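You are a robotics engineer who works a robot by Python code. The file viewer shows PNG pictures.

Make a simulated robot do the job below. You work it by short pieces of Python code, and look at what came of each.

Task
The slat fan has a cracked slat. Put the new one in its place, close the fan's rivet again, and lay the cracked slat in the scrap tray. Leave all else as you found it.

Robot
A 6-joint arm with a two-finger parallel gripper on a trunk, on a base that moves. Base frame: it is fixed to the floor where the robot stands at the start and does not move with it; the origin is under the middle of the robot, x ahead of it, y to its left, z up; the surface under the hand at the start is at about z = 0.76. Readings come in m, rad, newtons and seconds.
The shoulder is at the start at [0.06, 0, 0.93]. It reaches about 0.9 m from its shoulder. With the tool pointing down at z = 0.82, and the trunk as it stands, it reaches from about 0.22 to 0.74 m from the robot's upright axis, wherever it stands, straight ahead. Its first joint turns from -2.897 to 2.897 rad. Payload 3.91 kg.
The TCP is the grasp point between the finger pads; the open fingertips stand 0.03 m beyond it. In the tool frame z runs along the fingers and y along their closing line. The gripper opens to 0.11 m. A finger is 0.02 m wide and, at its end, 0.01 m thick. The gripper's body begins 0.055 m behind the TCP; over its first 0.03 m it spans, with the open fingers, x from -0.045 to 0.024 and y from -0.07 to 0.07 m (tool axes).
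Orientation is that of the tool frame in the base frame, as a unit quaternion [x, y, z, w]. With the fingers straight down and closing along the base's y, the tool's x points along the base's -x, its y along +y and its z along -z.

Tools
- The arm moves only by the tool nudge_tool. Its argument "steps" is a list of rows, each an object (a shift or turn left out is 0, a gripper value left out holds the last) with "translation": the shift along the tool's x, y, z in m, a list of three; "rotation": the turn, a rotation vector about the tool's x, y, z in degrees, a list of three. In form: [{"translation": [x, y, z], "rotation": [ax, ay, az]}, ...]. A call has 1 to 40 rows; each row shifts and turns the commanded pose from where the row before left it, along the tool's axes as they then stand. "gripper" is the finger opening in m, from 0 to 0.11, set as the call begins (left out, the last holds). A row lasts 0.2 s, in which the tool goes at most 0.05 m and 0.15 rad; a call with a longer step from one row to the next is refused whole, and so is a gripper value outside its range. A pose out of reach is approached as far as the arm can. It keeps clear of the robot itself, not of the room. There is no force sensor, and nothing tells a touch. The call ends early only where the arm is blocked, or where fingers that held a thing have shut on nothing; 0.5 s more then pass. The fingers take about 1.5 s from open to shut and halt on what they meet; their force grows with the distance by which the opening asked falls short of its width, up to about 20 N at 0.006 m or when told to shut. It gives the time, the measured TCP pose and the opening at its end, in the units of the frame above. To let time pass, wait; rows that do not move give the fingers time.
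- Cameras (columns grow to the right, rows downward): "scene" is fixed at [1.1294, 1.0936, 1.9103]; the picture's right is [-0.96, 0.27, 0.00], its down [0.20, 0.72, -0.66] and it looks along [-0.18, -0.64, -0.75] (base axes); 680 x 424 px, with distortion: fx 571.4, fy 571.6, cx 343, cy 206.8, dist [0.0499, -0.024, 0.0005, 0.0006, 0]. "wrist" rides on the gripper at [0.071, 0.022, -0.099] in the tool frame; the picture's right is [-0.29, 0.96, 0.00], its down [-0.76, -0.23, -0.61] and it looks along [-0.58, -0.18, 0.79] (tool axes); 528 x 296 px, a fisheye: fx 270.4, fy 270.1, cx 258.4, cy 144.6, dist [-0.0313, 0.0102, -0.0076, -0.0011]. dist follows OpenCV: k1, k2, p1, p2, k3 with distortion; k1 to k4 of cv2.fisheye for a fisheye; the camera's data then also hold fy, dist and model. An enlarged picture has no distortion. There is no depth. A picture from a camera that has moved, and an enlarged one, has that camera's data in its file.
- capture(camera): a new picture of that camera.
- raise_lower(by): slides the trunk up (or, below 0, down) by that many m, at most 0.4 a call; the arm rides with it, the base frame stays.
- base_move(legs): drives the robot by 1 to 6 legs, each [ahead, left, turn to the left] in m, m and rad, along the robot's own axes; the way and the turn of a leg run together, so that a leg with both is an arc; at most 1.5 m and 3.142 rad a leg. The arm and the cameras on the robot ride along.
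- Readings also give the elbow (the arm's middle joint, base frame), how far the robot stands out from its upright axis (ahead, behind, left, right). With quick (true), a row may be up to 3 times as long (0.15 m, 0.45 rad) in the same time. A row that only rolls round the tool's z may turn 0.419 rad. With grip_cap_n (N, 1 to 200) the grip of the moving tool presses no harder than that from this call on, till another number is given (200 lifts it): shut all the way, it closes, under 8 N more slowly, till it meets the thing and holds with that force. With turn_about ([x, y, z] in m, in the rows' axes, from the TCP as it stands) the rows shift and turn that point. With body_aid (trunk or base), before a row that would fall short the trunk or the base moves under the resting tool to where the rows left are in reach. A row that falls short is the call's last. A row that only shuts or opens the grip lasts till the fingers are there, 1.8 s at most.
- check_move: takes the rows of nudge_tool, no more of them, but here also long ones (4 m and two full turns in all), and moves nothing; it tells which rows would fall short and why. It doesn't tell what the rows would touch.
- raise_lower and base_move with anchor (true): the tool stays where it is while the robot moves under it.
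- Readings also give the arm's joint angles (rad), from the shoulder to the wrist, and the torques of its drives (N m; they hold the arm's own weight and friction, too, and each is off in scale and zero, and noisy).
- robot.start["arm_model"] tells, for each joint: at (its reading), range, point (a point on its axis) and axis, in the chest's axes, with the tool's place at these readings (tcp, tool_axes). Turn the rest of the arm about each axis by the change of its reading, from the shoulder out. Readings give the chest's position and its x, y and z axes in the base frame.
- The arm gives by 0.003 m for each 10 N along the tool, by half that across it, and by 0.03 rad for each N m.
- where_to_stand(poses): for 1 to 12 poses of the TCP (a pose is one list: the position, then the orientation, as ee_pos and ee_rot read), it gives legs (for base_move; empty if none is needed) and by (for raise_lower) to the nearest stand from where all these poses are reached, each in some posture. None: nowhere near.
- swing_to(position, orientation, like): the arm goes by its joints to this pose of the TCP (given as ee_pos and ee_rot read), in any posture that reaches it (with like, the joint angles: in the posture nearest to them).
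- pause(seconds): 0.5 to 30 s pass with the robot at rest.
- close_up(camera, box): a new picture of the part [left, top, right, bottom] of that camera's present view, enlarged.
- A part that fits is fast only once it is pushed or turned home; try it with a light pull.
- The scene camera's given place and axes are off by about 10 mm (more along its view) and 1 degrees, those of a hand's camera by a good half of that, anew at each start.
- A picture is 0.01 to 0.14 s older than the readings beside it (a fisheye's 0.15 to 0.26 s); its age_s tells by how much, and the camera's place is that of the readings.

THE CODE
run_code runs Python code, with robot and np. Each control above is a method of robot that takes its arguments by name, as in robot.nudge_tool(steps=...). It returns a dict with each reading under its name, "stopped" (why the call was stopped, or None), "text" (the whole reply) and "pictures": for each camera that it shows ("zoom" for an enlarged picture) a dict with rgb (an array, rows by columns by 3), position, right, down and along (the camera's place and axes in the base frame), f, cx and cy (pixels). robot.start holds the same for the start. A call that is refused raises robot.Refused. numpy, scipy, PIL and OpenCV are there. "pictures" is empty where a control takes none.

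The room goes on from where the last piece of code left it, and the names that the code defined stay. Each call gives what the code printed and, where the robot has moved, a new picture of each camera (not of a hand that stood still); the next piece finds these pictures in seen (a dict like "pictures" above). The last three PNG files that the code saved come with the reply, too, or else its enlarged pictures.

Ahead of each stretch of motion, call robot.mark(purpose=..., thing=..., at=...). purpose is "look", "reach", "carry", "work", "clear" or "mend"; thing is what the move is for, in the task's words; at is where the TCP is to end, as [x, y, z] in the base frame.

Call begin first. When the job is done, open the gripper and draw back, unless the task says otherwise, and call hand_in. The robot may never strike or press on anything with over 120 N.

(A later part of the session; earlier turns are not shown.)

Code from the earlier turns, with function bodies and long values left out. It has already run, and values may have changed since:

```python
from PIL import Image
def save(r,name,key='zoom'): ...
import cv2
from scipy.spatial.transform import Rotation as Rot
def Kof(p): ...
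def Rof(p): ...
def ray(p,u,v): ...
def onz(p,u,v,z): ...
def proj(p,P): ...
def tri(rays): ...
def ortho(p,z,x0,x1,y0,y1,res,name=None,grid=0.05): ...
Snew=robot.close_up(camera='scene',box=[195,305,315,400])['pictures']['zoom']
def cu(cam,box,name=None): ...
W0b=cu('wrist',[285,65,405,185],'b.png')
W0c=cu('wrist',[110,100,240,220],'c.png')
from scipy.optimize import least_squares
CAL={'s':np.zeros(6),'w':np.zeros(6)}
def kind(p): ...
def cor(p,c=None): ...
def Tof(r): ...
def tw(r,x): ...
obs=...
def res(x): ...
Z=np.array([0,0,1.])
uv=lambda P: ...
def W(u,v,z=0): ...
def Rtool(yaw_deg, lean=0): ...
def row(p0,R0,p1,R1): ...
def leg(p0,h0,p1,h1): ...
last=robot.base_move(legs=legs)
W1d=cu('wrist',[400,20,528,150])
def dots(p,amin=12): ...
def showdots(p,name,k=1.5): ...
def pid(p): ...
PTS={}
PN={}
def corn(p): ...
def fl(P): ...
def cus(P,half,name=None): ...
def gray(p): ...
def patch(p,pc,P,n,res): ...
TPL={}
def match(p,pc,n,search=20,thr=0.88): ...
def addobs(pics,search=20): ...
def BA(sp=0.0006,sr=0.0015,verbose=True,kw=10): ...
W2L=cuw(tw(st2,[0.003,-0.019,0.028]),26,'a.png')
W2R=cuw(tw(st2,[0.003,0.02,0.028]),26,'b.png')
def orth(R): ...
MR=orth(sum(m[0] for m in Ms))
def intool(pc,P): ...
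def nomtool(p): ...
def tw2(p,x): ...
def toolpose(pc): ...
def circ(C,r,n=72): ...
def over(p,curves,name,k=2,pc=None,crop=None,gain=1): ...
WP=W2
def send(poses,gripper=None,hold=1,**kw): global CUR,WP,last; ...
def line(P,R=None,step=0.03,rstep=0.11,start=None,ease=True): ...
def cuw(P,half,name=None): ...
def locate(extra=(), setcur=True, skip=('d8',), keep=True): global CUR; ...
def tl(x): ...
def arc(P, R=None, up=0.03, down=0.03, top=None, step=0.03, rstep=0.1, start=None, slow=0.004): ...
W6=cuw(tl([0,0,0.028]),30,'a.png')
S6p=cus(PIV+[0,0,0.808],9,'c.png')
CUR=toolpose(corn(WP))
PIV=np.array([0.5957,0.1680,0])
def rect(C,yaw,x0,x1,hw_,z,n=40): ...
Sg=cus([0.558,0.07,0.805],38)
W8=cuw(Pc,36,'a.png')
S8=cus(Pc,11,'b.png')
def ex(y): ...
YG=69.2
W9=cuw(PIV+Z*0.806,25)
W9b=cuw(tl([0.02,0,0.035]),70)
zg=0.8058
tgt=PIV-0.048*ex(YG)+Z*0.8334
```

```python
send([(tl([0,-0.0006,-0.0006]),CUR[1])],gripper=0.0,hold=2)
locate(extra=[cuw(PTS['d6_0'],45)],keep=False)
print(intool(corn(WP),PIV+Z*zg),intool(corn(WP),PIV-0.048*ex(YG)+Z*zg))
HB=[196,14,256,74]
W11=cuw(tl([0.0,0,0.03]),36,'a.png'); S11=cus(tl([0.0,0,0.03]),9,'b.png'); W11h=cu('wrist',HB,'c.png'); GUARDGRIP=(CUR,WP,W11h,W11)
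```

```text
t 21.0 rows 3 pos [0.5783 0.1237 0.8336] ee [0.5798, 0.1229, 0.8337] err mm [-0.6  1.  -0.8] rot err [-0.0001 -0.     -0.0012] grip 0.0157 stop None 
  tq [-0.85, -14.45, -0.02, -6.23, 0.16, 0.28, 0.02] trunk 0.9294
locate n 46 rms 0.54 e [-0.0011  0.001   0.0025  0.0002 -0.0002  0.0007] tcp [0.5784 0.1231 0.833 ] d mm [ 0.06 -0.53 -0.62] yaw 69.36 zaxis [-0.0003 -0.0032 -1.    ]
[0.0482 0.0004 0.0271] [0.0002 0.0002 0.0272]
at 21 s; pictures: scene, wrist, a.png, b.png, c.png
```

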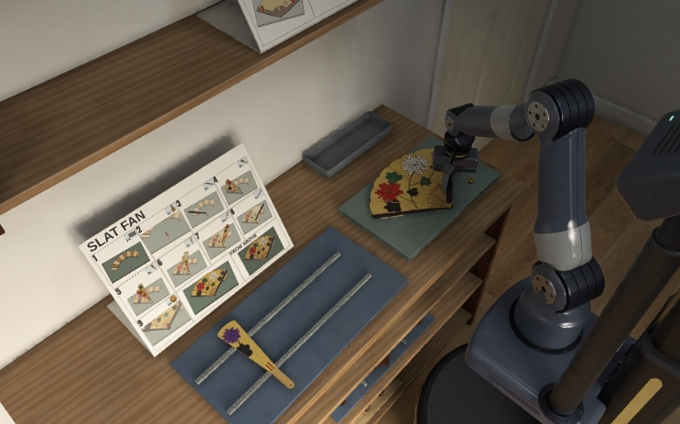

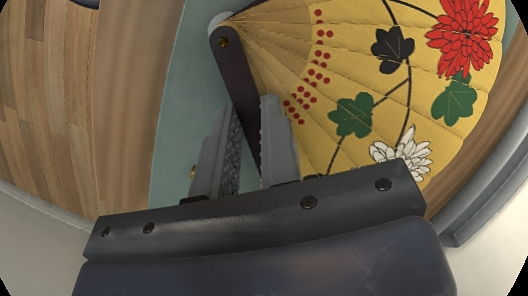

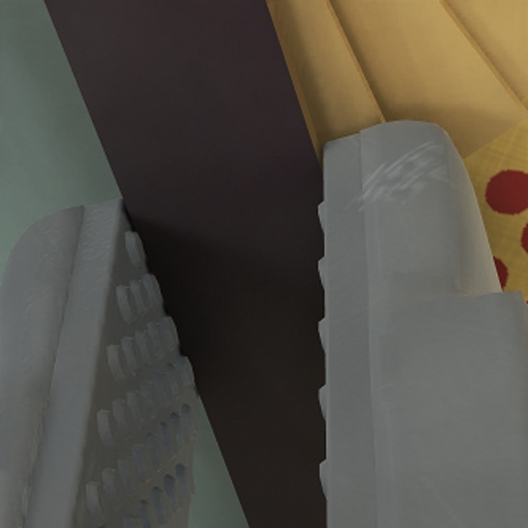

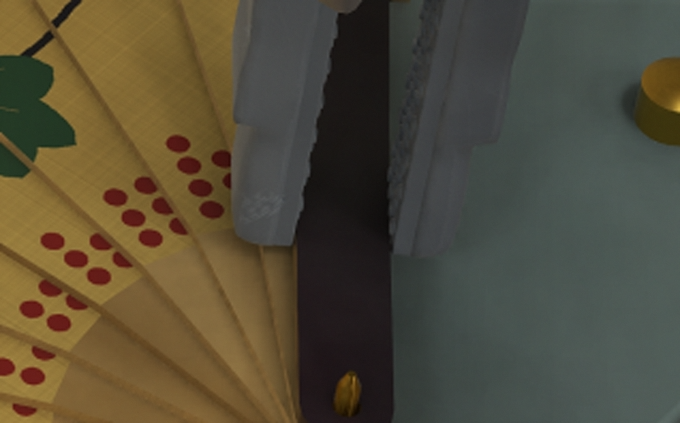

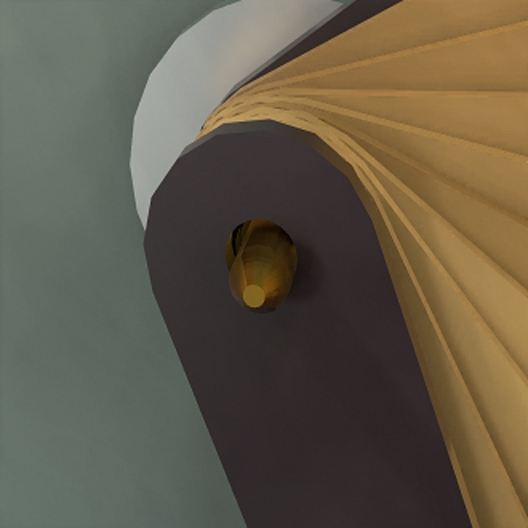

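```python
def slatno(P): return int(round((P[2]-PTS['d1_0'][2])/0.00202))+1
def scenecheck():
    pics=[cus([0.625,0.125,0.795],20),cus([0.73,0.11,0.79],28),cus([0.62,0.02,0.80],28)]; out={}
    for n in TPL:
        ref=[o for o in obs[n] if kind(o[0])=='s']
        if not ref: continue
        for p in pics:
            q=match(p,corn(p),n,30 if n[1]=='f' else 17,0.85)
            if q is not None:
                d=onz(corn(p),*q,PTS[n][2])-onz(corn(ref[0][0]),*ref[0][1:],PTS[n][2]); r=PTS[n]-PIV; r[2]=0; L=np.linalg.norm(r); r/=L
                out.setdefault(slatno(PTS[n]),[]).append((np.degrees(np.cross(r,d)[2]/L),1000*d@r)); break
    for k in sorted(out): print('slat',k,'n',len(out[k]),'turn deg, radial mm',np.median(out[k],0).round(2))
scenecheck()
tgt=CUR[0]+[0,0,0.016]
robot.mark(purpose='carry',thing="the fan's top guard",at=fl(tgt))
send(line(tgt,step=0.002,ease=False))
locate(extra=[cuw(PTS['d6_0'],45)],keep=False)
W12h=cu('wrist',HB,'a.png'); S12=cus([0.558,0.07,0.81],38,'b.png'); S12p=cus(PIV+Z*0.812,9,'c.png')
scenecheck()
```

```text
slat 1 n 4 turn deg, radial mm [ 0.03 -0.05]
slat 2 n 10 turn deg, radial mm [ 0.06 -0.08]
slat 3 n 10 turn deg, radial mm [ 0.04 -0.11]
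slat 4 n 6 turn deg, radial mm [-0.01 -0.15]
slat 5 n 9 turn deg, radial mm [ 0.01 -0.17]
slat 6 n 10 turn deg, radial mm [ 0.   -0.18]
slat 7 n 10 turn deg, radial mm [ 0.03 -0.22]
slat 8 n 3 turn deg, radial mm [ 0.04 -0.3 ]
t 23.1 rows 10 pos [0.5802 0.1232 0.8489] ee [0.5793, 0.1239, 0.8482] err mm [ 1.8  0.  -0.1] rot err [ 0.0026  0.002  -0.0002] grip 0.0157 stop None 
  tq [-0.77, -14.21, -0.16, -7.01, 0.07, -0.04, 0.01] trunk 0.9294
locate n 48 rms 0.62 e [-0.0031  0.0056  0.0048 -0.0029 -0.0007  0.0019] tcp [0.5779 0.1237 0.8473] d mm [-2.27  0.54 -1.64] yaw 69.35 zaxis [ 0.002  -0.0074 -1.    ]
slat 1 n 4 turn deg, radial mm [ 0.   -0.06]
slat 2 n 10 turn deg, radial mm [ 0.02 -0.07]
slat 3 n 10 turn deg, radial mm [ 0.   -0.11]
slat 4 n 6 turn deg, radial mm [-0.07 -0.09]
slat 5 n 9 turn deg, radial mm [-0.06 -0.11]
slat 6 n 10 turn deg, radial mm [-0.06 -0.01]
slat 7 n 10 turn deg, radial mm [ 0.03 -0.09]
slat 8 n 3 turn deg, radial mm [ 0.09 -0.5 ]
at 23 s; pictures: scene, wrist, a.png, b.png, c.png
```

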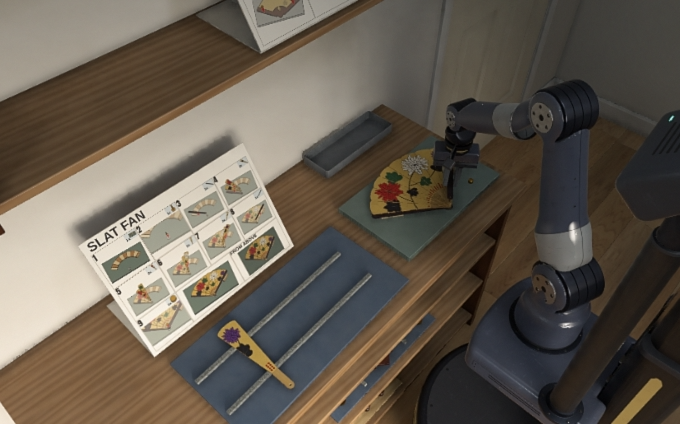

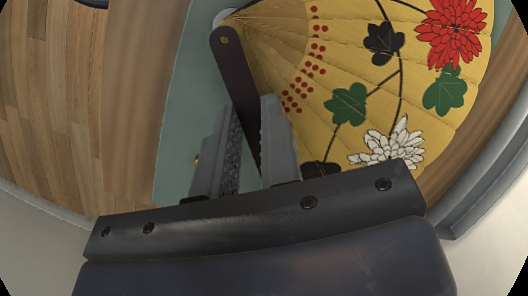

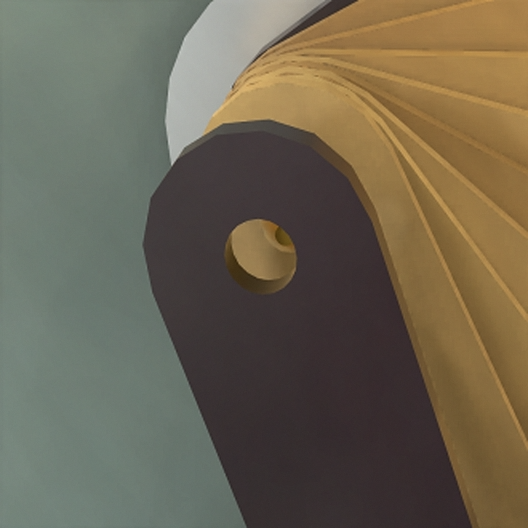

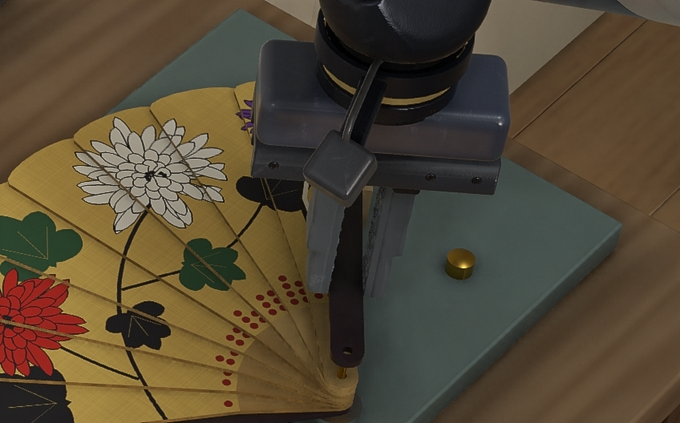

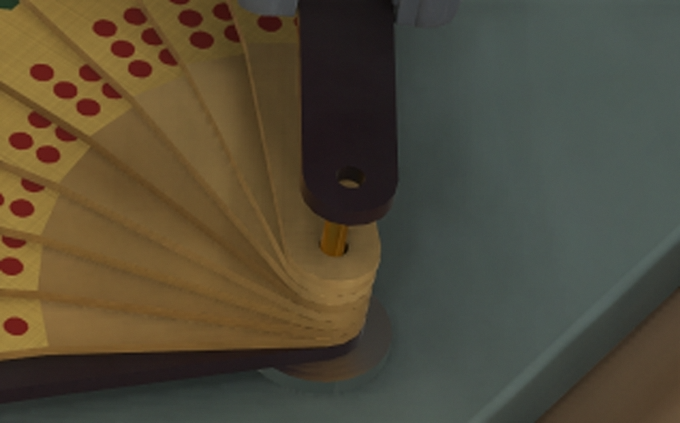

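```python
Sr=cus([0.91,0.30,0.775],32,'c.png')
rA=np.array([0.8593,0.3241,0]); rd=ex(34.3); YR=124.3
tgt=rA+0.05*rd+0.023*ex(YR)+Z*0.815
CUR=(0.5*(CUR[0]+np.array(last['ee_pos'])),Tof(last)[1])
robot.mark(purpose='carry',thing="the fan's top guard",at=fl(tgt))
path=arc(tgt,Rtool(YR),top=0.875,step=0.035)
send(path)
W13h=cu('wrist',HB); print(cv2.phaseCorrelate(gray(W12h)[150:400,130:400].copy(),gray(W13h)[150:400,130:400].copy()))
W13=cuw(tl([-0.02,-0.02,0.04]),80,'a.png'); S13=cus([0.558,0.07,0.80],38,'b.png')
```

```text
t 27.6 rows 19 pos [0.8888 0.3713 0.8167] ee [0.8889, 0.372, 0.8177] err mm [1.2 0.1 1.7] rot err [ 0.0015 -0.002   0.0026] grip 0.0157 stop None 
  tq [-0.42, -14.8, -0.39, -6.32, 0.16, -0.09, -0.01] trunk 0.9302
((0.19080500462970917, 0.0538070794689105), 0.7289290048104745)
at 28 s; pictures: scene, wrist, c.png, a.png, b.png
```

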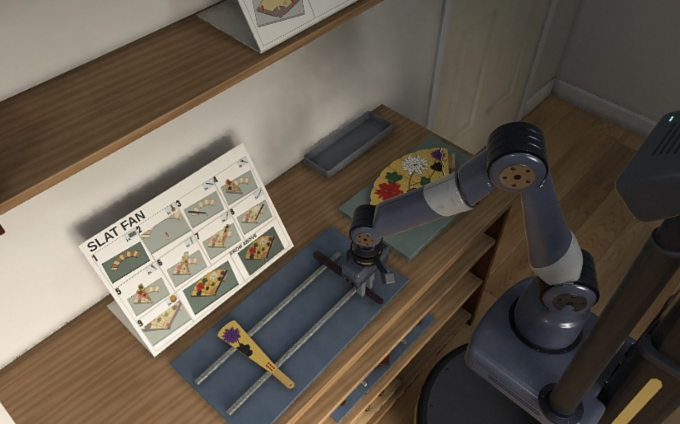

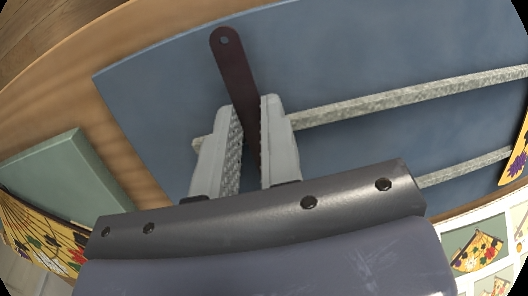

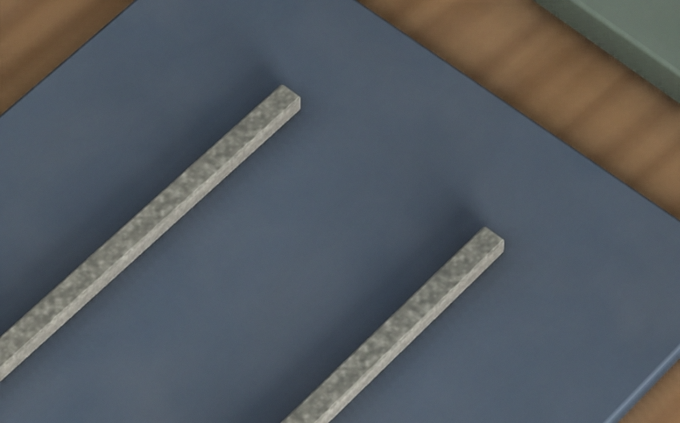

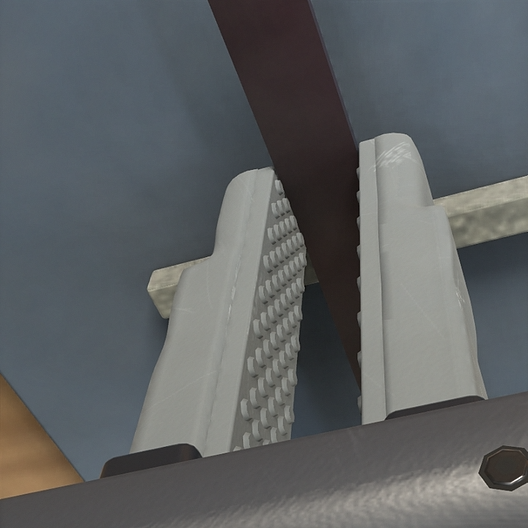

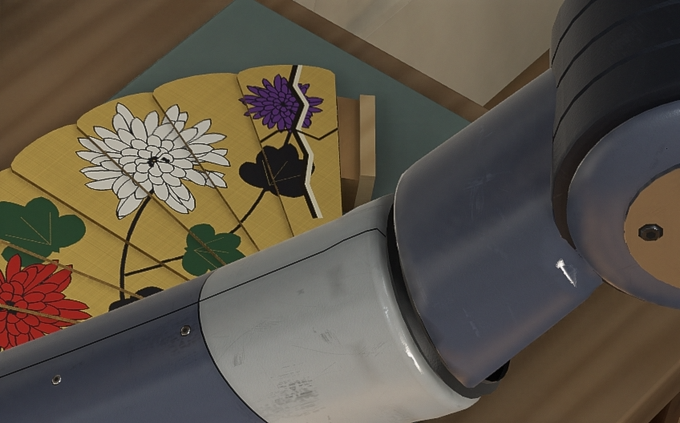

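```python
W13r=cu('wrist',[175,120,225,170],'a.png'); W13c=cu('wrist',[55,55,135,145],'b.png'); S13r=cus([0.915,0.335,0.78],34,'c.png'); W13n=cu('wrist',[440,40,528,200]); WP13=WP
print(tri([ray(corn(Sr),504,240),ray(corn(W13),148,289)]),tri([ray(corn(Sr),486,226),ray(corn(W13),162,317)]))
print(tri([ray(corn(Sr),504,240),ray(corn(W1d),262,313.5)]),tri([ray(corn(Sr),301,98),ray(corn(W1d),236.5,422)]))
```

```text
(array([0.8568, 0.3314, 0.781 ]), [0.0005341342534053264, 0.0005341342534052368]) (array([0.8611, 0.3228, 0.7795]), [0.0005640677613766884, 0.0005640677613765418])
(array([0.8546, 0.3271, 0.7748]), [0.00046053759096300755, 0.0004605375909632757]) (array([0.9103, 0.246 , 0.7742]), [0.0010069861415973513, 0.0010069861415972752])
at 28 s; pictures: a.png, b.png, c.png
```

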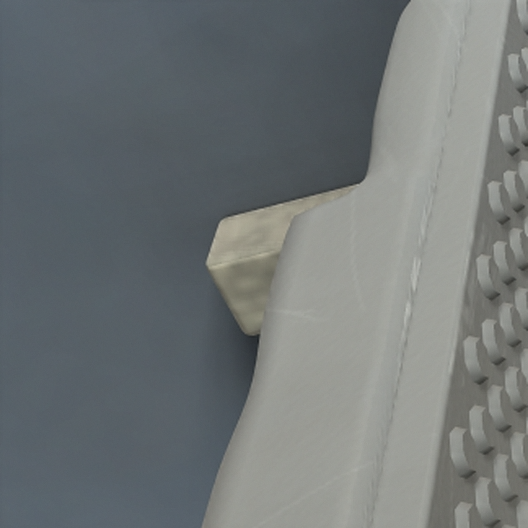

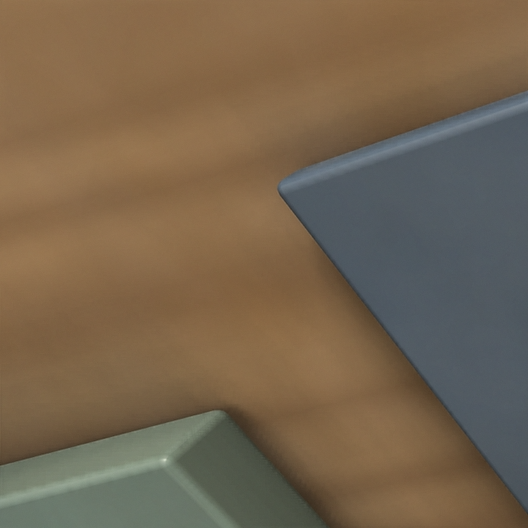

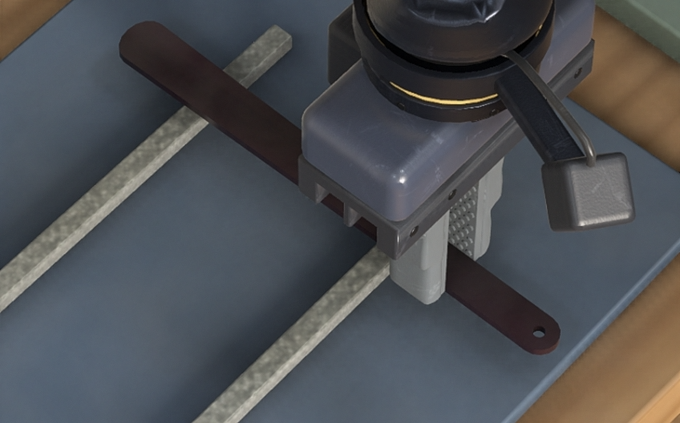

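```python
obs['rAf']=[(Sr,504,240),(W13r,207,266),(W1d,262,313.5)]; obs['rAb']=[(Sr,486,226),(W13r,248,337),(W1d,263,326)]; obs['rAl']=[(Sr,504,252),(W13r,220,219)]
obs['rBf']=[(Sr,301,98),(W1d,236.5,422)]
obs['matc2'].append((W13c,166,460)); obs['bluec'].append((W13c,281,187))
obs['gh13']=[(W13h,260.5,256.5),(S13r,539,332)]
obs['post']=[(W9,261.3,294.3),(S6p,343,193)]
for n in ('railA','railB'): del obs[n]
BA(sp=0.0009,sr=0.002,kw=2)
for n in ('rAf','rAb','rAl','rBf','gh13','bluec','bluec2','matc2','post','cap','d8_2','d7_2','newhole'): print(n,PTS[n])
CUR=toolpose(corn(WP)); print(CUR[0],CUR[1][:,2],intool(corn(WP),PTS['gh13']),intool(corn(WP),PTS['rAf']))
```

```text
cost 68.62177118770454 n 984 318 max 4.437453217349041
{'s': array([ 0.0083, -0.0043, -0.0175, -0.0058, -0.0036, -0.0009]), 'w': array([ 0.0002,  0.0004, -0.0056,  0.0043, -0.0002, -0.0141])}
sd [0.0016 0.0021 0.0016 0.0032 0.0024 0.0033 0.0015 0.0018 0.0016 0.0003 0.0003 0.0004]
[ 0.3897 -0.0374  1.0473] [-0.0005  0.0002 -0.0006 -0.0005 -0.0003  0.0004]
[0.6491 0.2448 1.0475] [ 0.0003 -0.0003 -0.0013 -0.0073  0.0007  0.0007]
[0.6436 0.228  0.9746] [-0.0011  0.0014 -0.0014  0.0009  0.0006 -0.0006]
[0.6418 0.2282 0.9372] [ 0.0009 -0.0011 -0.0003 -0.0001  0.0003 -0.0007]
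[0.8663 0.4433 0.9153] [ 0.0002  0.0002 -0.0004 -0.0005 -0.0004  0.0002]
[0.5466 0.1554 0.9118] [-0.0012  0.0009  0.0016  0.0003 -0.001   0.0002]
[0.6424 0.2271 0.9385] [ 0.0015 -0.0011  0.0018 -0.0002 -0.0013  0.0003]
[0.6247 0.1844 0.9387] [ 0.001  -0.001  -0.0006  0.0006  0.001   0.0002]
[0.6263 0.1818 0.9331] [ 0.0003 -0.0002  0.0012 -0.0012 -0.0003 -0.0004]
rAf [0.856  0.3269 0.7749]
rAb [0.8614 0.3206 0.7765]
rAl [0.8558 0.3273 0.7678]
rBf [0.9118 0.2453 0.7743]
gh13 [0.8611 0.4124 0.7915]
bluec [0.769  0.3578 0.7659]
bluec2 [0.9149 0.1466 0.7672]
matc2 [0.7507 0.3041 0.779 ]
post [0.596  0.1678 0.8133]
cap [0.5961 0.1681 0.8159]
d8_2 [0.5847 0.105  0.8026]
d7_2 [0.5991 0.104  0.8005]
newhole [1.0988 0.5545 0.7782]
[0.8883 0.3714 0.8163] [-0.0003 -0.0023 -1.    ] [0.0492 0.0006 0.0247] [-0.0186 -0.0516  0.0415]
at 28 s; pictures: none, as the robot has not moved
```

```python
tgt=np.array([CUR[0][0],CUR[0][1],0.8068])
robot.mark(purpose='carry',thing="the fan's top guard",at=fl(tgt))
send(line(tgt,step=0.003))
W14h=cu('wrist',HB); print(cv2.phaseCorrelate(gray(W13h)[150:400,130:400].copy(),gray(W14h)[150:400,130:400].copy()))
W14=cuw(tl([-0.02,0.0,0.03]),45,'a.png'); S14r=cus([0.915,0.335,0.78],34,'b.png'); S14t=cus([0.965,0.26,0.778],12,'c.png'); S14h=cus([0.865,0.405,0.778],10)
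```

```text
t 29.0 rows 5 pos [0.8885 0.3697 0.8066] ee [0.8878, 0.3707, 0.8069] err mm [ 0.2 -1.7 -0.2] rot err [ 0.0017 -0.0021  0.0017] grip 0.0157 stop None 
  tq [-1.19, -15.28, -0.16, -6.27, 0.11, -0.12, 0.06] trunk 0.9302
((0.06854826142551929, 0.05736576052231612), 0.9411151240596065)
at 29 s; pictures: scene, wrist, a.png, b.png, c.png
```

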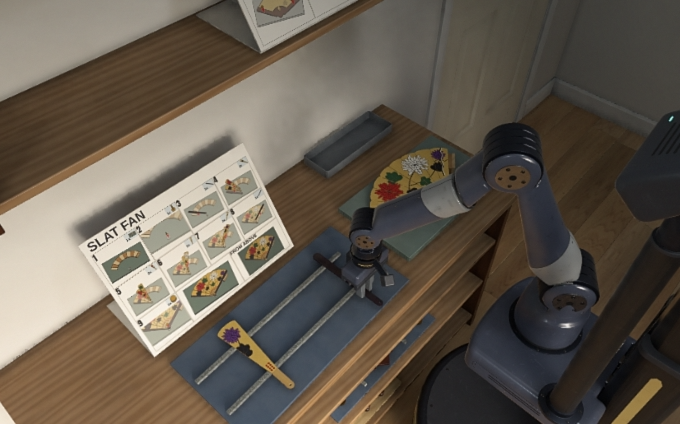

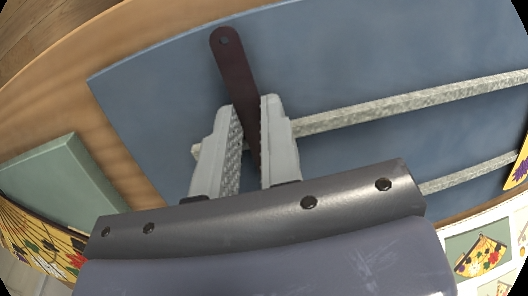

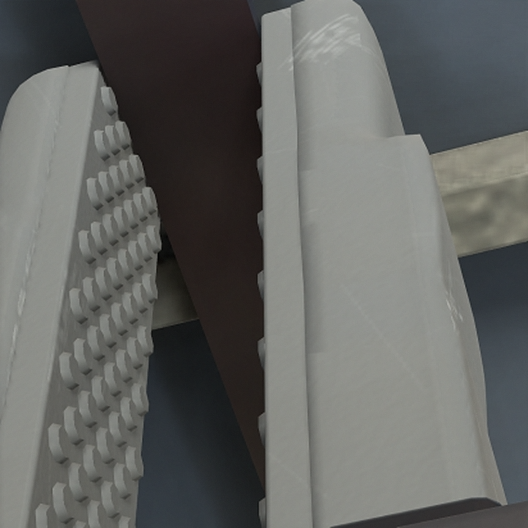

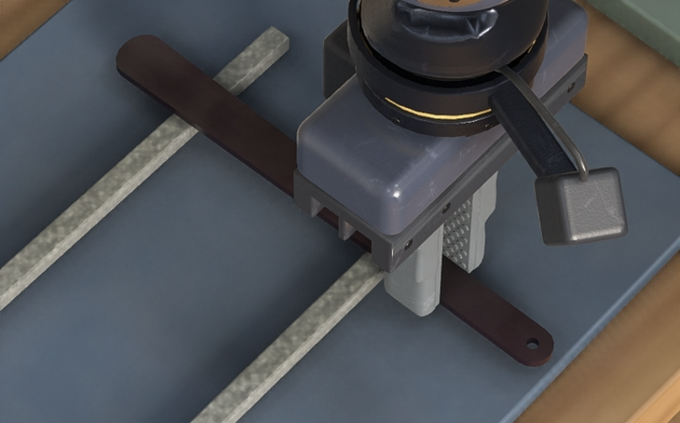

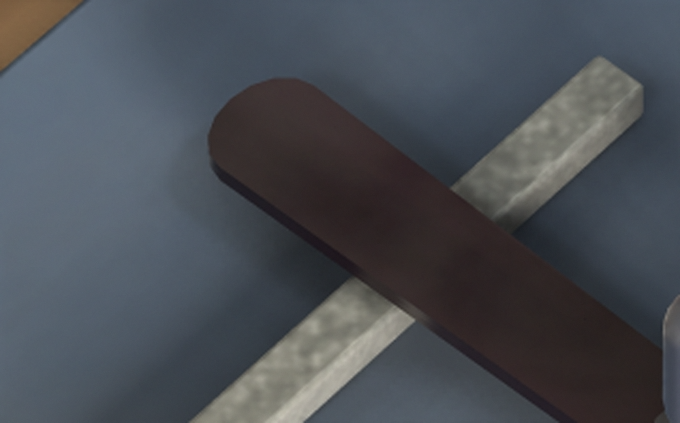

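```python
GUARDDOWN=(CUR,WP,last)
robot.mark(purpose='clear',thing="the fan's top guard",at=fl(CUR[0]))
send([(tl([0,0,0.0005]),CUR[1])],gripper=0.024,hold=1)
W15h=cu('wrist',HB,'a.png'); print(cv2.phaseCorrelate(gray(W14h)[150:400,130:400].copy(),gray(W15h)[150:400,130:400].copy()))
S15t=cus([0.965,0.26,0.778],12,'b.png'); S15h=cus([0.865,0.405,0.778],10)
Image.fromarray(np.vstack([S14h['rgb'],S15h['rgb']])).save('c.png')
GUARDREST=(CUR,WP,last,W15h,cu('wrist',[175,120,225,170]),cu('wrist',[290,70,420,200]),cus(tl([0,0,0.028]),10))
```

```text
t 29.8 rows 2 pos [0.8896 0.37   0.8053] ee [0.8879, 0.3698, 0.8061] err mm [ 1.   0.3 -0.8] rot err [-0.0005  0.0035  0.    ] grip 0.0237 stop None 
  tq [-1.39, -14.97, -0.18, -6.27, 0.09, 0.11, 0.03] trunk 0.9302
((4.848974875237559, -2.9064020588652966), 0.7880596378467701)
at 30 s; pictures: scene, wrist, a.png, b.png, c.png
```

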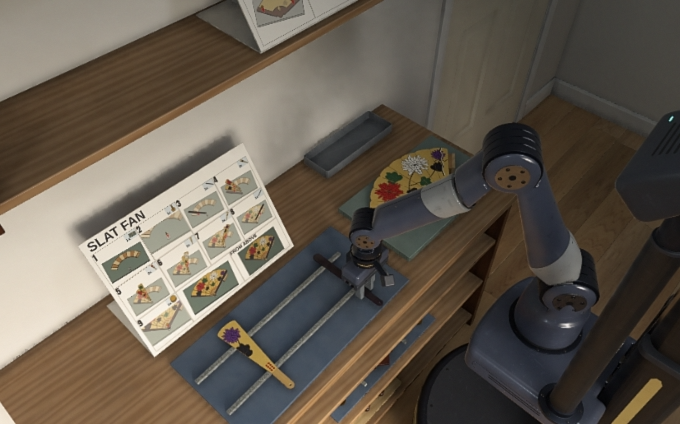

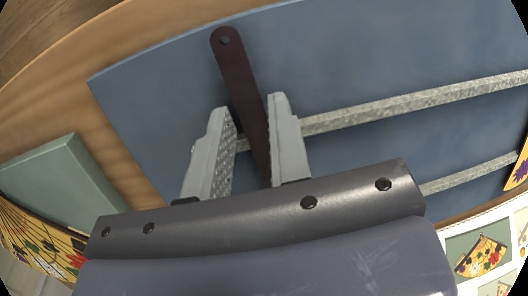

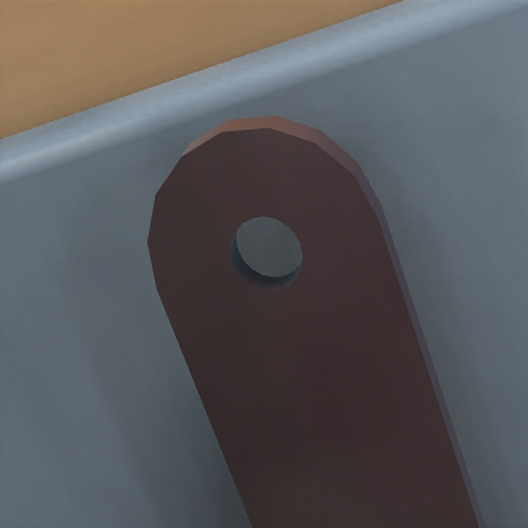

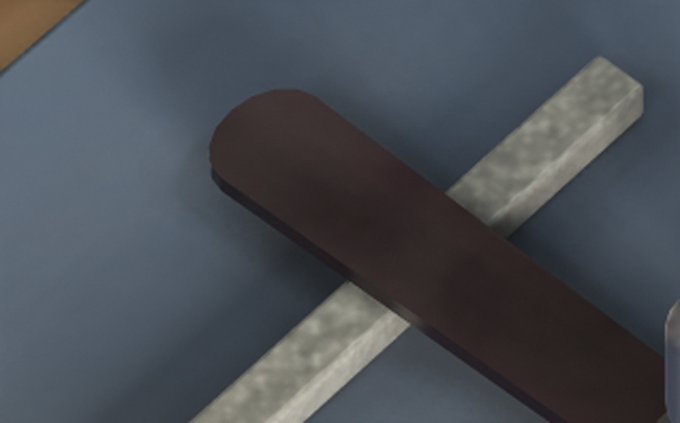

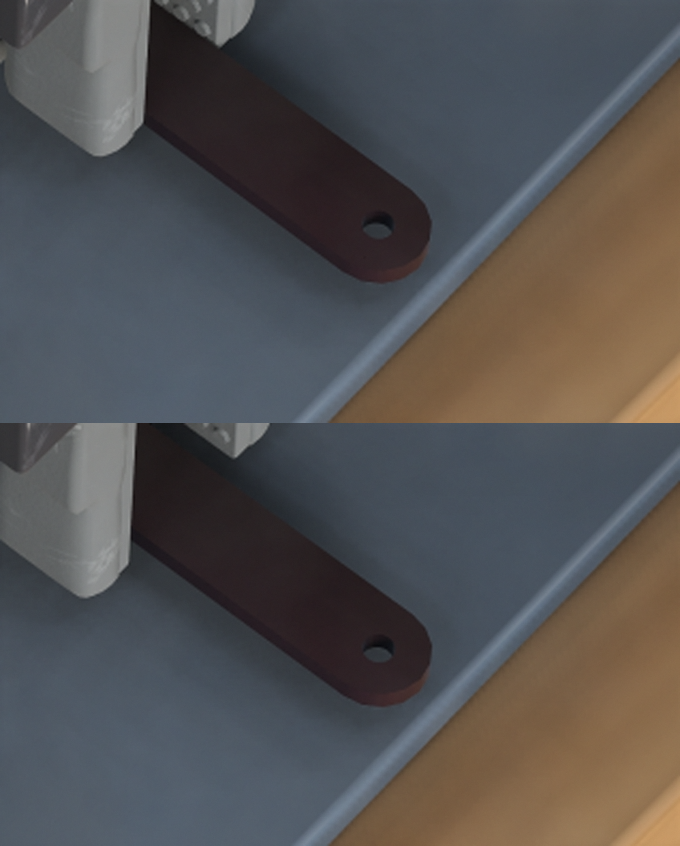

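```python
def ortho2(p,C,yaw,x0,x1,hy,res,z=None,pc=None,grid=0.01,gain=1.0):
    pc=corn(p) if pc is None else pc; e=ex(yaw); n=ex(yaw+90); C=np.array(C,float)
    if z is not None: C[2]=z
    xs=np.arange(x0,x1,res); ys=np.arange(hy,-hy,-res); X,Y=np.meshgrid(xs,ys)
    q=proj(pc,C+X.reshape(-1,1)*e+Y.reshape(-1,1)*n).astype(np.float32)
    im=cv2.remap(p['rgb'],q[:,0].reshape(X.shape),q[:,1].reshape(X.shape),cv2.INTER_CUBIC)
    if gain!=1: im=np.clip(255*(im/255.)**(1/gain),0,255).astype(np.uint8)
    if grid:
        ov=im.copy()
        for g in np.arange(np.ceil(x0/grid)*grid,x1,grid): c=int(round((g-x0)/res)); cv2.line(ov,(c,0),(c,im.shape[0]),(255,0,255) if abs(g)<1e-6 else (0,255,255),1)
        for g in np.arange(np.ceil(-hy/grid)*grid,hy,grid): c=int(round((hy-g)/res)); cv2.line(ov,(0,c),(im.shape[1],c),(255,0,255) if abs(g)<1e-6 else (0,255,255),1)
        im=cv2.addWeighted(im,0.7,ov,0.3,0)
    return im
ZN=0.7772
NH=onz(corn(Snew),498.5,355.5,ZN); print(NH)
a=ortho2(Snew,NH,124.3,-0.22,0.015,0.035,0.0002)
b=ortho2(S13,PIV,77,-0.22,0.015,0.035,0.0002,z=0.8026)
c=ortho2(Sg,PIV,77,-0.22,0.015,0.035,0.0002,z=0.8026)
Image.fromarray(np.vstack([a,b,c])).save('a.png')
```

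```text
[1.0988 0.5539 0.7772]
at 30 s; pictures: a.png
```

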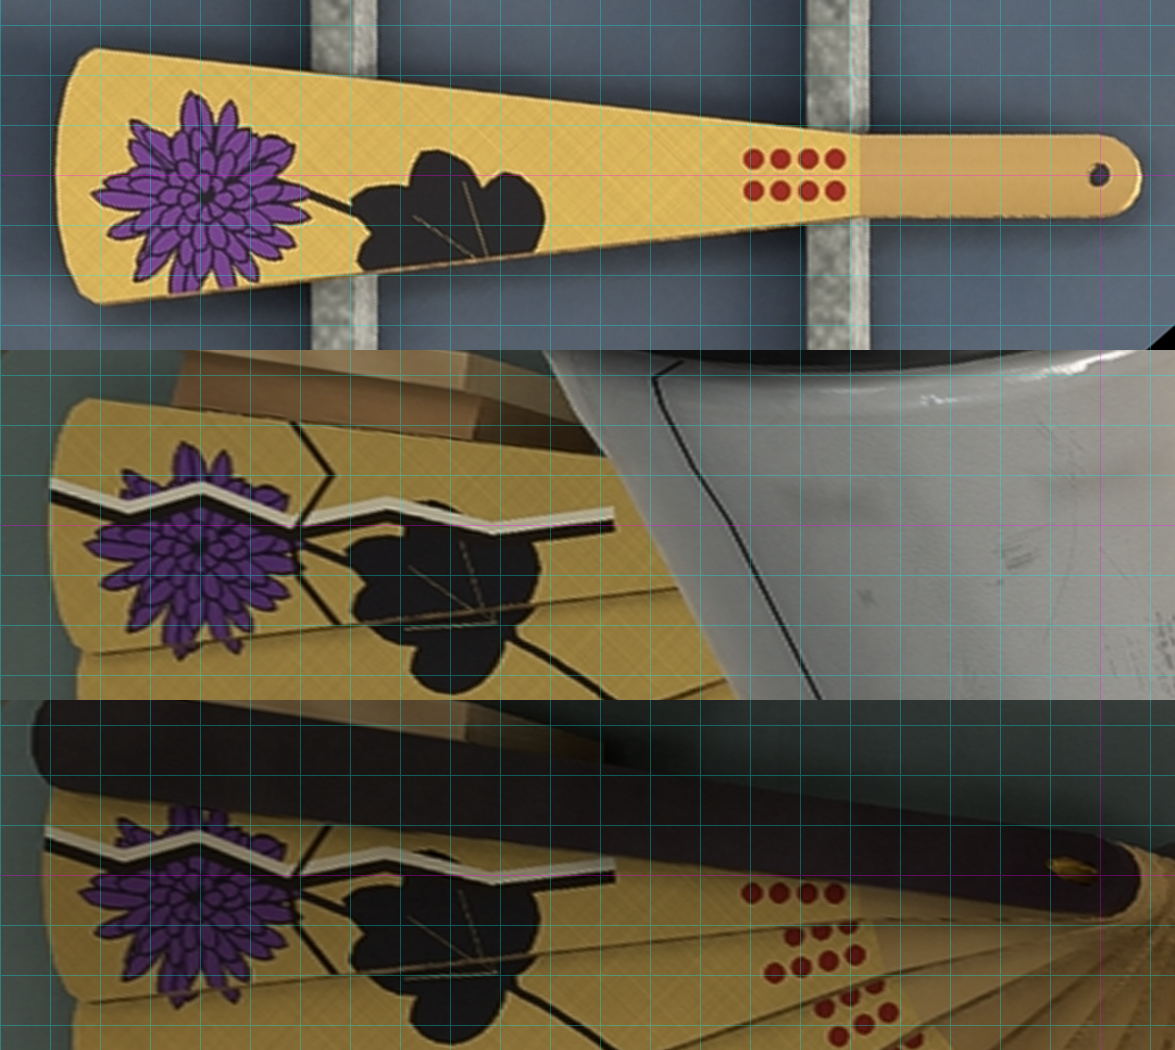

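```python
FO=[(W0c,256,129,0.1099,1,-1),(W2L,243,175,0.0338,1,-1),(W6,140,177.5,0.0131,1,-1),(W0b,218,92,0.1099,1,1),(W2R,193,181,0.0338,1,1),(W6,317,128,0.0131,1,1),(W0c,306,208,0.1099,-1,-1),(W2L,325,358,0.0338,-1,-1)]
def fres(x):
    R=Rot.from_rotvec([x[5],0,x[6]]).as_matrix()
    return np.concatenate([proj(cor(p),tw2(p,x[:3]+R@np.array([sx*x[3],sy*(w/2+x[4]),0])))[0]-[u,v] for p,u,v,w,sx,sy in FO])
s=least_squares(fres,[0,0,0.03,0.01,0.0007,0,0],x_scale=0.001); print(s.x*1000,s.fun.round(1))
PIV=np.array([0.5961,0.1680,0]); YS=77.0
tgt=PIV-0.035*ex(YS)+Z*0.838
robot.mark(purpose='reach',thing="the cracked slat",at=fl(tgt))
CUR=(0.5*(CUR[0]+np.array(last['ee_pos'])),Tof(last)[1])
send(arc(tgt,Rtool(YS),top=0.872,step=0.038),gripper=0.021)
locate(extra=[cuw(PTS['d6_0'],45)],keep=False)
W16=cuw(PIV+Z*0.806,25); W16b=cuw(tl([0.012,0,0.035]),65); S16=cus(tl([0.015,0,0.035]),12,'c.png')
zs=0.8026
over(W16,[circ(PIV+Z*zs,0.0024,24),circ(PIV+Z*zs,0.008,48),[PTS['post']]],'a.png')
over(W16b,[rect(PIV,YS,-0.048,0,0.008,zs,20)],'b.png');
scenecheck()
```

```text
[ 0.3453  0.053  29.787   9.4788  0.7277 -0.6326 -3.3816] [ 1.2 -0.8 -1.8 -0.5  2.1 -0.5 -0.7 -2.   1.2  0.2 -0.6  1.7  0.5 -0.1 -1.4  0.5]
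t 34.1 rows 18 pos [0.5884 0.1328 0.8372] ee [0.5896, 0.1343, 0.8378] err mm [ 0.2 -1.1 -0.8] rot err [-0.001   0.007  -0.0045] grip 0.0205 stop None 
  tq [-1.05, -13.95, 0.06, -6.72, 0.1, -0.08, 0.04] trunk 0.9297
locate n 38 rms 0.39 e [-0.0009  0.0033  0.004  -0.0013  0.0002  0.0007] tcp [0.5873 0.1326 0.8368] d mm [-1.06 -0.19 -0.37] yaw 77.19 zaxis [ 0.0065  0.0033 -1.    ]
slat 1 n 4 turn deg, radial mm [ 0.   -0.04]
slat 2 n 10 turn deg, radial mm [ 0.03 -0.03]
slat 3 n 10 turn deg, radial mm [ 0.01 -0.09]
slat 4 n 6 turn deg, radial mm [-0.08 -0.1 ]
slat 5 n 9 turn deg, radial mm [-0.06 -0.1 ]
slat 6 n 9 turn deg, radial mm [-0.11  0.  ]
slat 7 n 7 turn deg, radial mm [ 0.09 -0.38]
slat 8 n 3 turn deg, radial mm [ 0.08 -0.52]
at 34 s; pictures: scene, wrist, c.png, a.png, b.png
```

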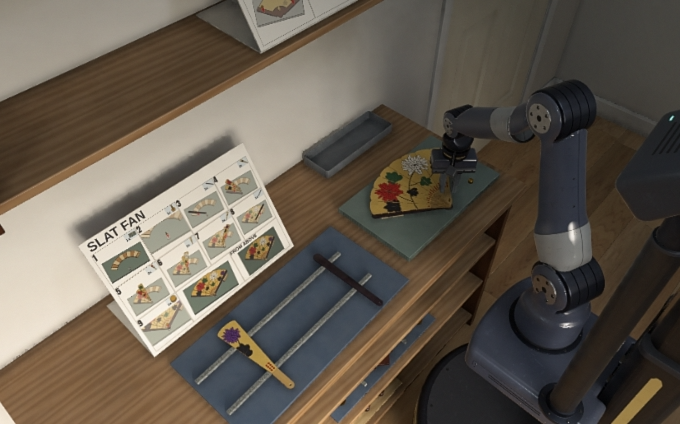

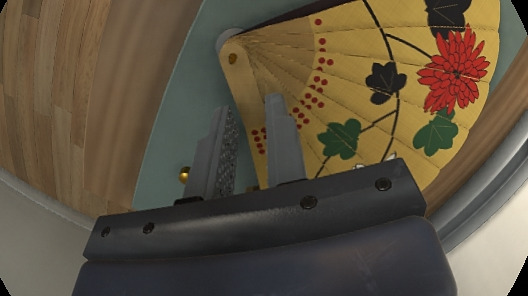

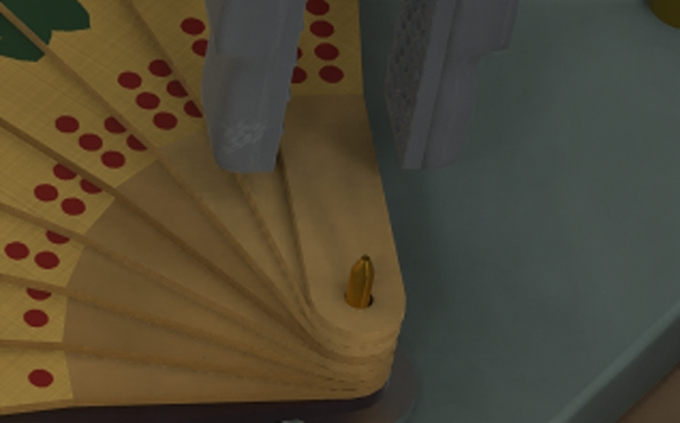

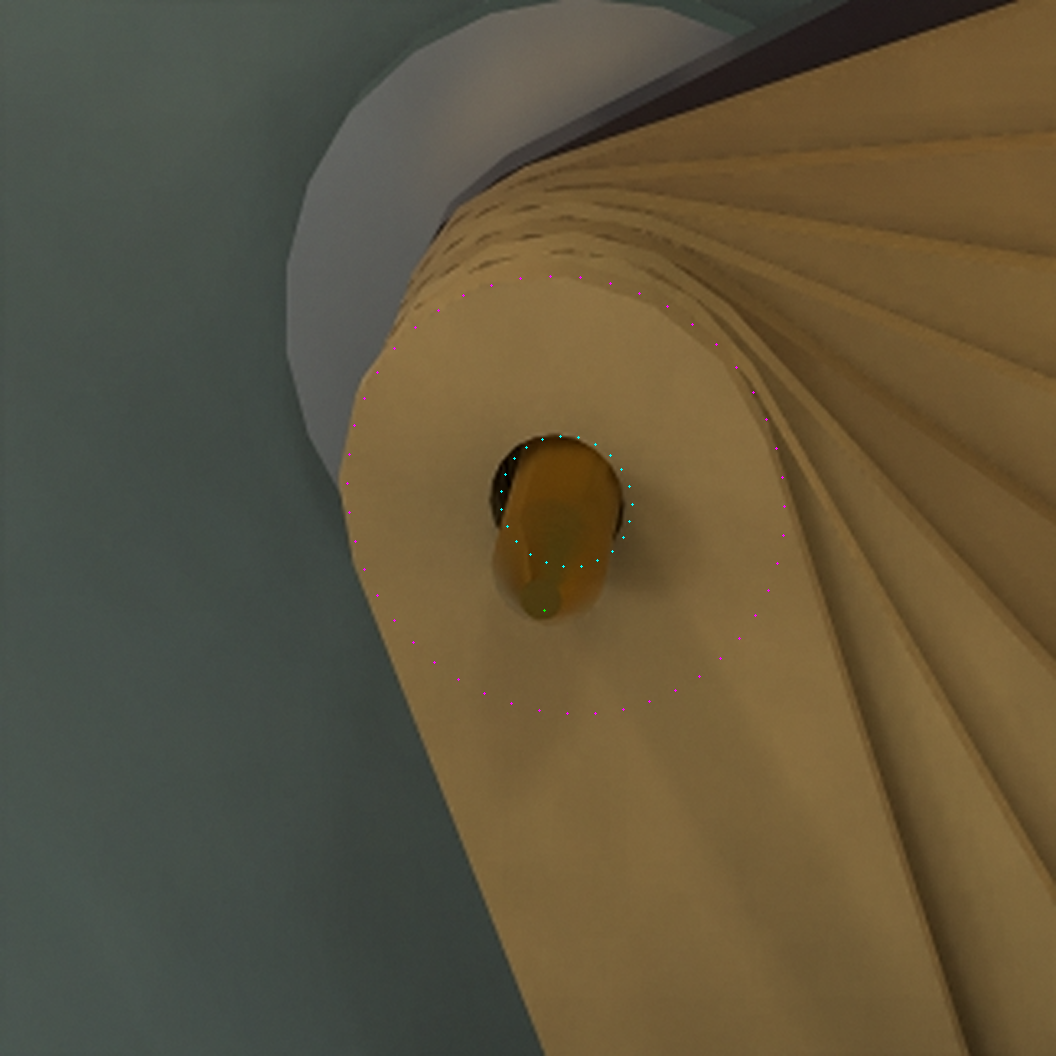

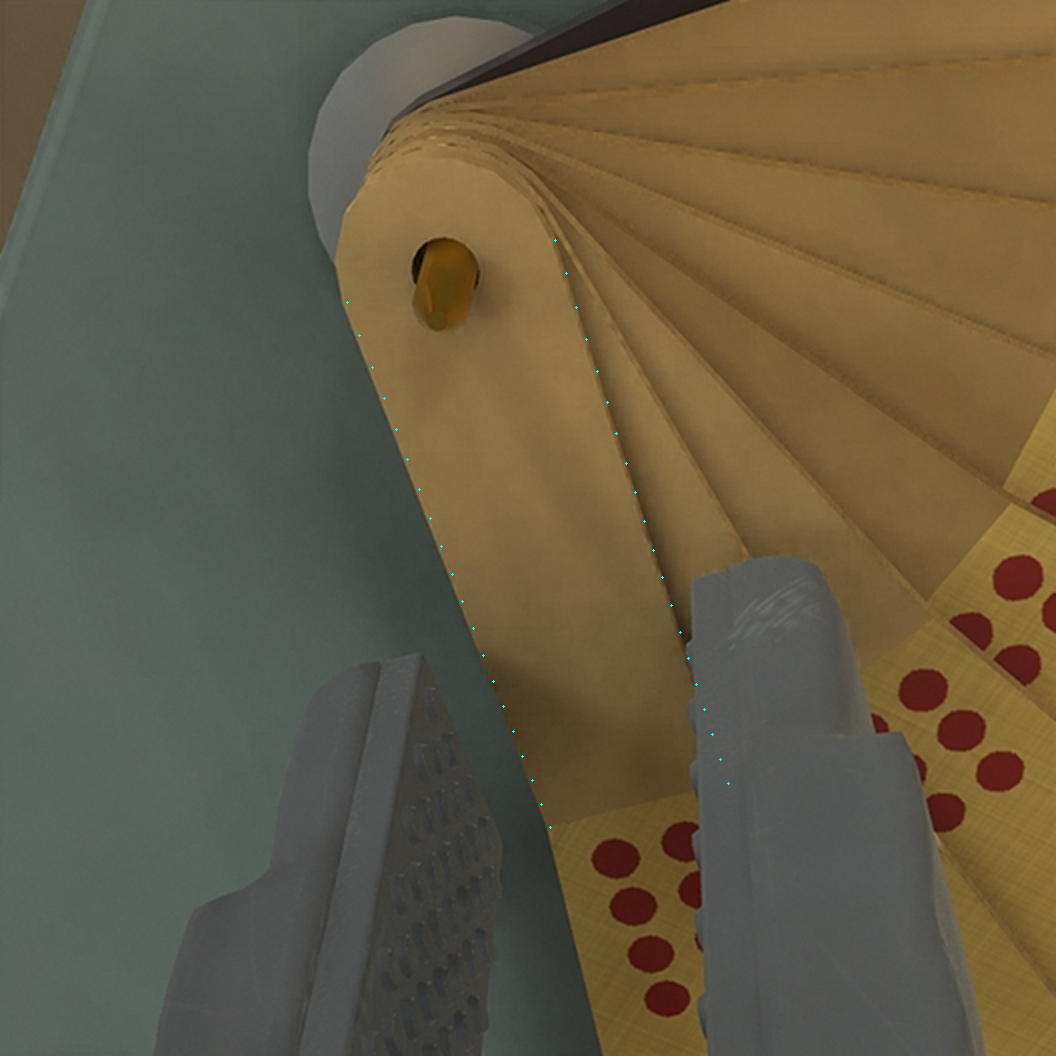

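```python
DP={}
def slatshift(verbose=False):
    pics=[cus([0.625,0.125,0.795],20),cus([0.73,0.11,0.79],28),cus([0.62,0.02,0.80],28)]; out={}
    for n in TPL:
        ref=[o for o in obs[n] if kind(o[0])=='s']
        if not ref or slatno(PTS[n])>7: continue
        for p in pics:
            q=match(p,corn(p),n,30 if n[1]=='f' else 17,0.85)
            if q is not None:
                out.setdefault(slatno(PTS[n]),[]).append(((PTS[n]-PIV)[:2],(onz(corn(p),*q,PTS[n][2])-onz(corn(ref[0][0]),*ref[0][1:],PTS[n][2]))[:2])); break
    for k,L in sorted(out.items()):
        r=np.array([a for a,b in L]); d=np.array([b for a,b in L])
        f=lambda x: np.r_[((x[:2]+x[2]*np.c_[-r[:,1],r[:,0]]-d)/0.00008).ravel(),x[:2]/0.0003]
        x=least_squares(f,np.zeros(3),loss='soft_l1',x_scale=0.001).x
        if verbose: print('slat',k,len(L),(x[:2]*1000).round(2),'mm',np.degrees(x[2]).round(2),'deg')
        for n in TPL:
            if slatno(PTS[n])==k: rr=PTS[n]-PIV; DP[n]=np.array([x[0]-x[2]*rr[1],x[1]+x[2]*rr[0],0])
def locate(extra=(),verbose=False):
    global CUR
    slatshift(verbose)
    pics=list(extra)+[cuw(PTS['d5_0'],45),cuw(PTS['d3_0'],45),cuw([0.72,0.10,0.79],55),cuw([0.65,0.05,0.795],55)]
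    i=pid(WP); PN.setdefault(i,np.zeros(6))
    e0=0.5*Rot.from_matrix(orth(Rof(WP)).T@Tof(last)[1]@MR).as_rotvec()
    for it in range(2):
        O=[]
        for n in TPL:
            if slatno(PTS[n])>7: continue
            for p in pics:
                q=match(p,corn(p),n,(30 if n[1]=='f' else 17) if it==0 else 14)
                if q is not None: O.append((n,p,q)); break
        if len(O)<5: print('locate: too few',len(O)); return None
        def res(e): return np.r_[np.concatenate([(proj(cor(p,CAL['w']+e),PTS[n]+DP.get(n,0))[0]-q)/0.6 for n,p,q in O]),(e[:3]-e0)/0.0014,e[3:]/0.0012]
        s=least_squares(res,PN[i],loss='soft_l1',x_scale=0.001); PN[i]=s.x
    T=toolpose(corn(WP)); print('locate n',len(O),'rms',np.sqrt(np.mean(s.fun[:-6]**2)).round(2),'e',s.x,'tcp',T[0],'yaw',np.degrees(np.arctan2(T[1][1,0],T[1][0,0])).round(2),'zaxis',T[1][:,2],'read',Tof(last)[1][:,2])
    CUR=T; print('  tip',tl([0.0003,0,0.0298]))
locate(verbose=True)
def half(R,f=0.6): return CUR[1]@Rot.from_rotvec(f*Rot.from_matrix(CUR[1].T@R).as_rotvec()).as_matrix()
SH=onz(corn(W16),278.5,250,zs); print('hole',SH)
tgt=SH-0.035*ex(YS); tgt[2]=0.8311
send(line(tgt,half(Rtool(YS)),step=0.002))
locate()
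print(intool(corn(WP),SH),intool(corn(WP),SH-0.035*ex(YS)))
W17=cuw(tl([0.0,0,0.03]),36,'a.png'); S17=cus(tl([0.0,0,0.03]),9,'b.png')
```

```text
slat 1 4 [-0.14 -0.43] mm 0.18 deg
slat 2 10 [-0.27 -0.52] mm 0.24 deg
slat 3 10 [-0.42 -0.46] mm 0.27 deg
slat 4 6 [-0.57 -0.41] mm 0.3 deg
slat 5 9 [-0.54 -0.19] mm 0.23 deg
slat 6 9 [-0.68 -0.21] mm 0.3 deg
slat 7 7 [-0.7   0.21] mm 0.29 deg
locate n 36 rms 0.95 e [ 0.0019  0.0043  0.0015 -0.0016  0.0011  0.0007] tcp [0.587  0.1324 0.8371] yaw 77.34 zaxis [ 0.0073  0.0061 -1.    ] read [ 0.005   0.0066 -1.    ]
  tip [0.5873 0.1328 0.8073]
hole [0.5953 0.168  0.8026]
t 35.2 rows 5 pos [0.5884 0.135  0.8308] ee [0.5885, 0.1355, 0.8307] err mm [ 0.9  1.1 -0.3] rot err [ 0.0036 -0.0036 -0.002 ] grip 0.0205 stop None 
  tq [-0.26, -13.92, -0.11, -6.74, 0.21, -0.08, -0.06] trunk 0.9297
locate n 35 rms 0.68 e [ 0.0007  0.0053  0.0045 -0.0005  0.0004 -0.0004] tcp [0.5886 0.1349 0.8312] yaw 77.23 zaxis [ 0.005  -0.0031 -1.    ] read [ 0.0012 -0.0016 -1.    ]
  tip [0.5888 0.1351 0.8014]
[ 0.0338 -0.0009  0.0286] [-0.0012 -0.001   0.0286]
at 35 s; pictures: scene, wrist, a.png, b.png
```

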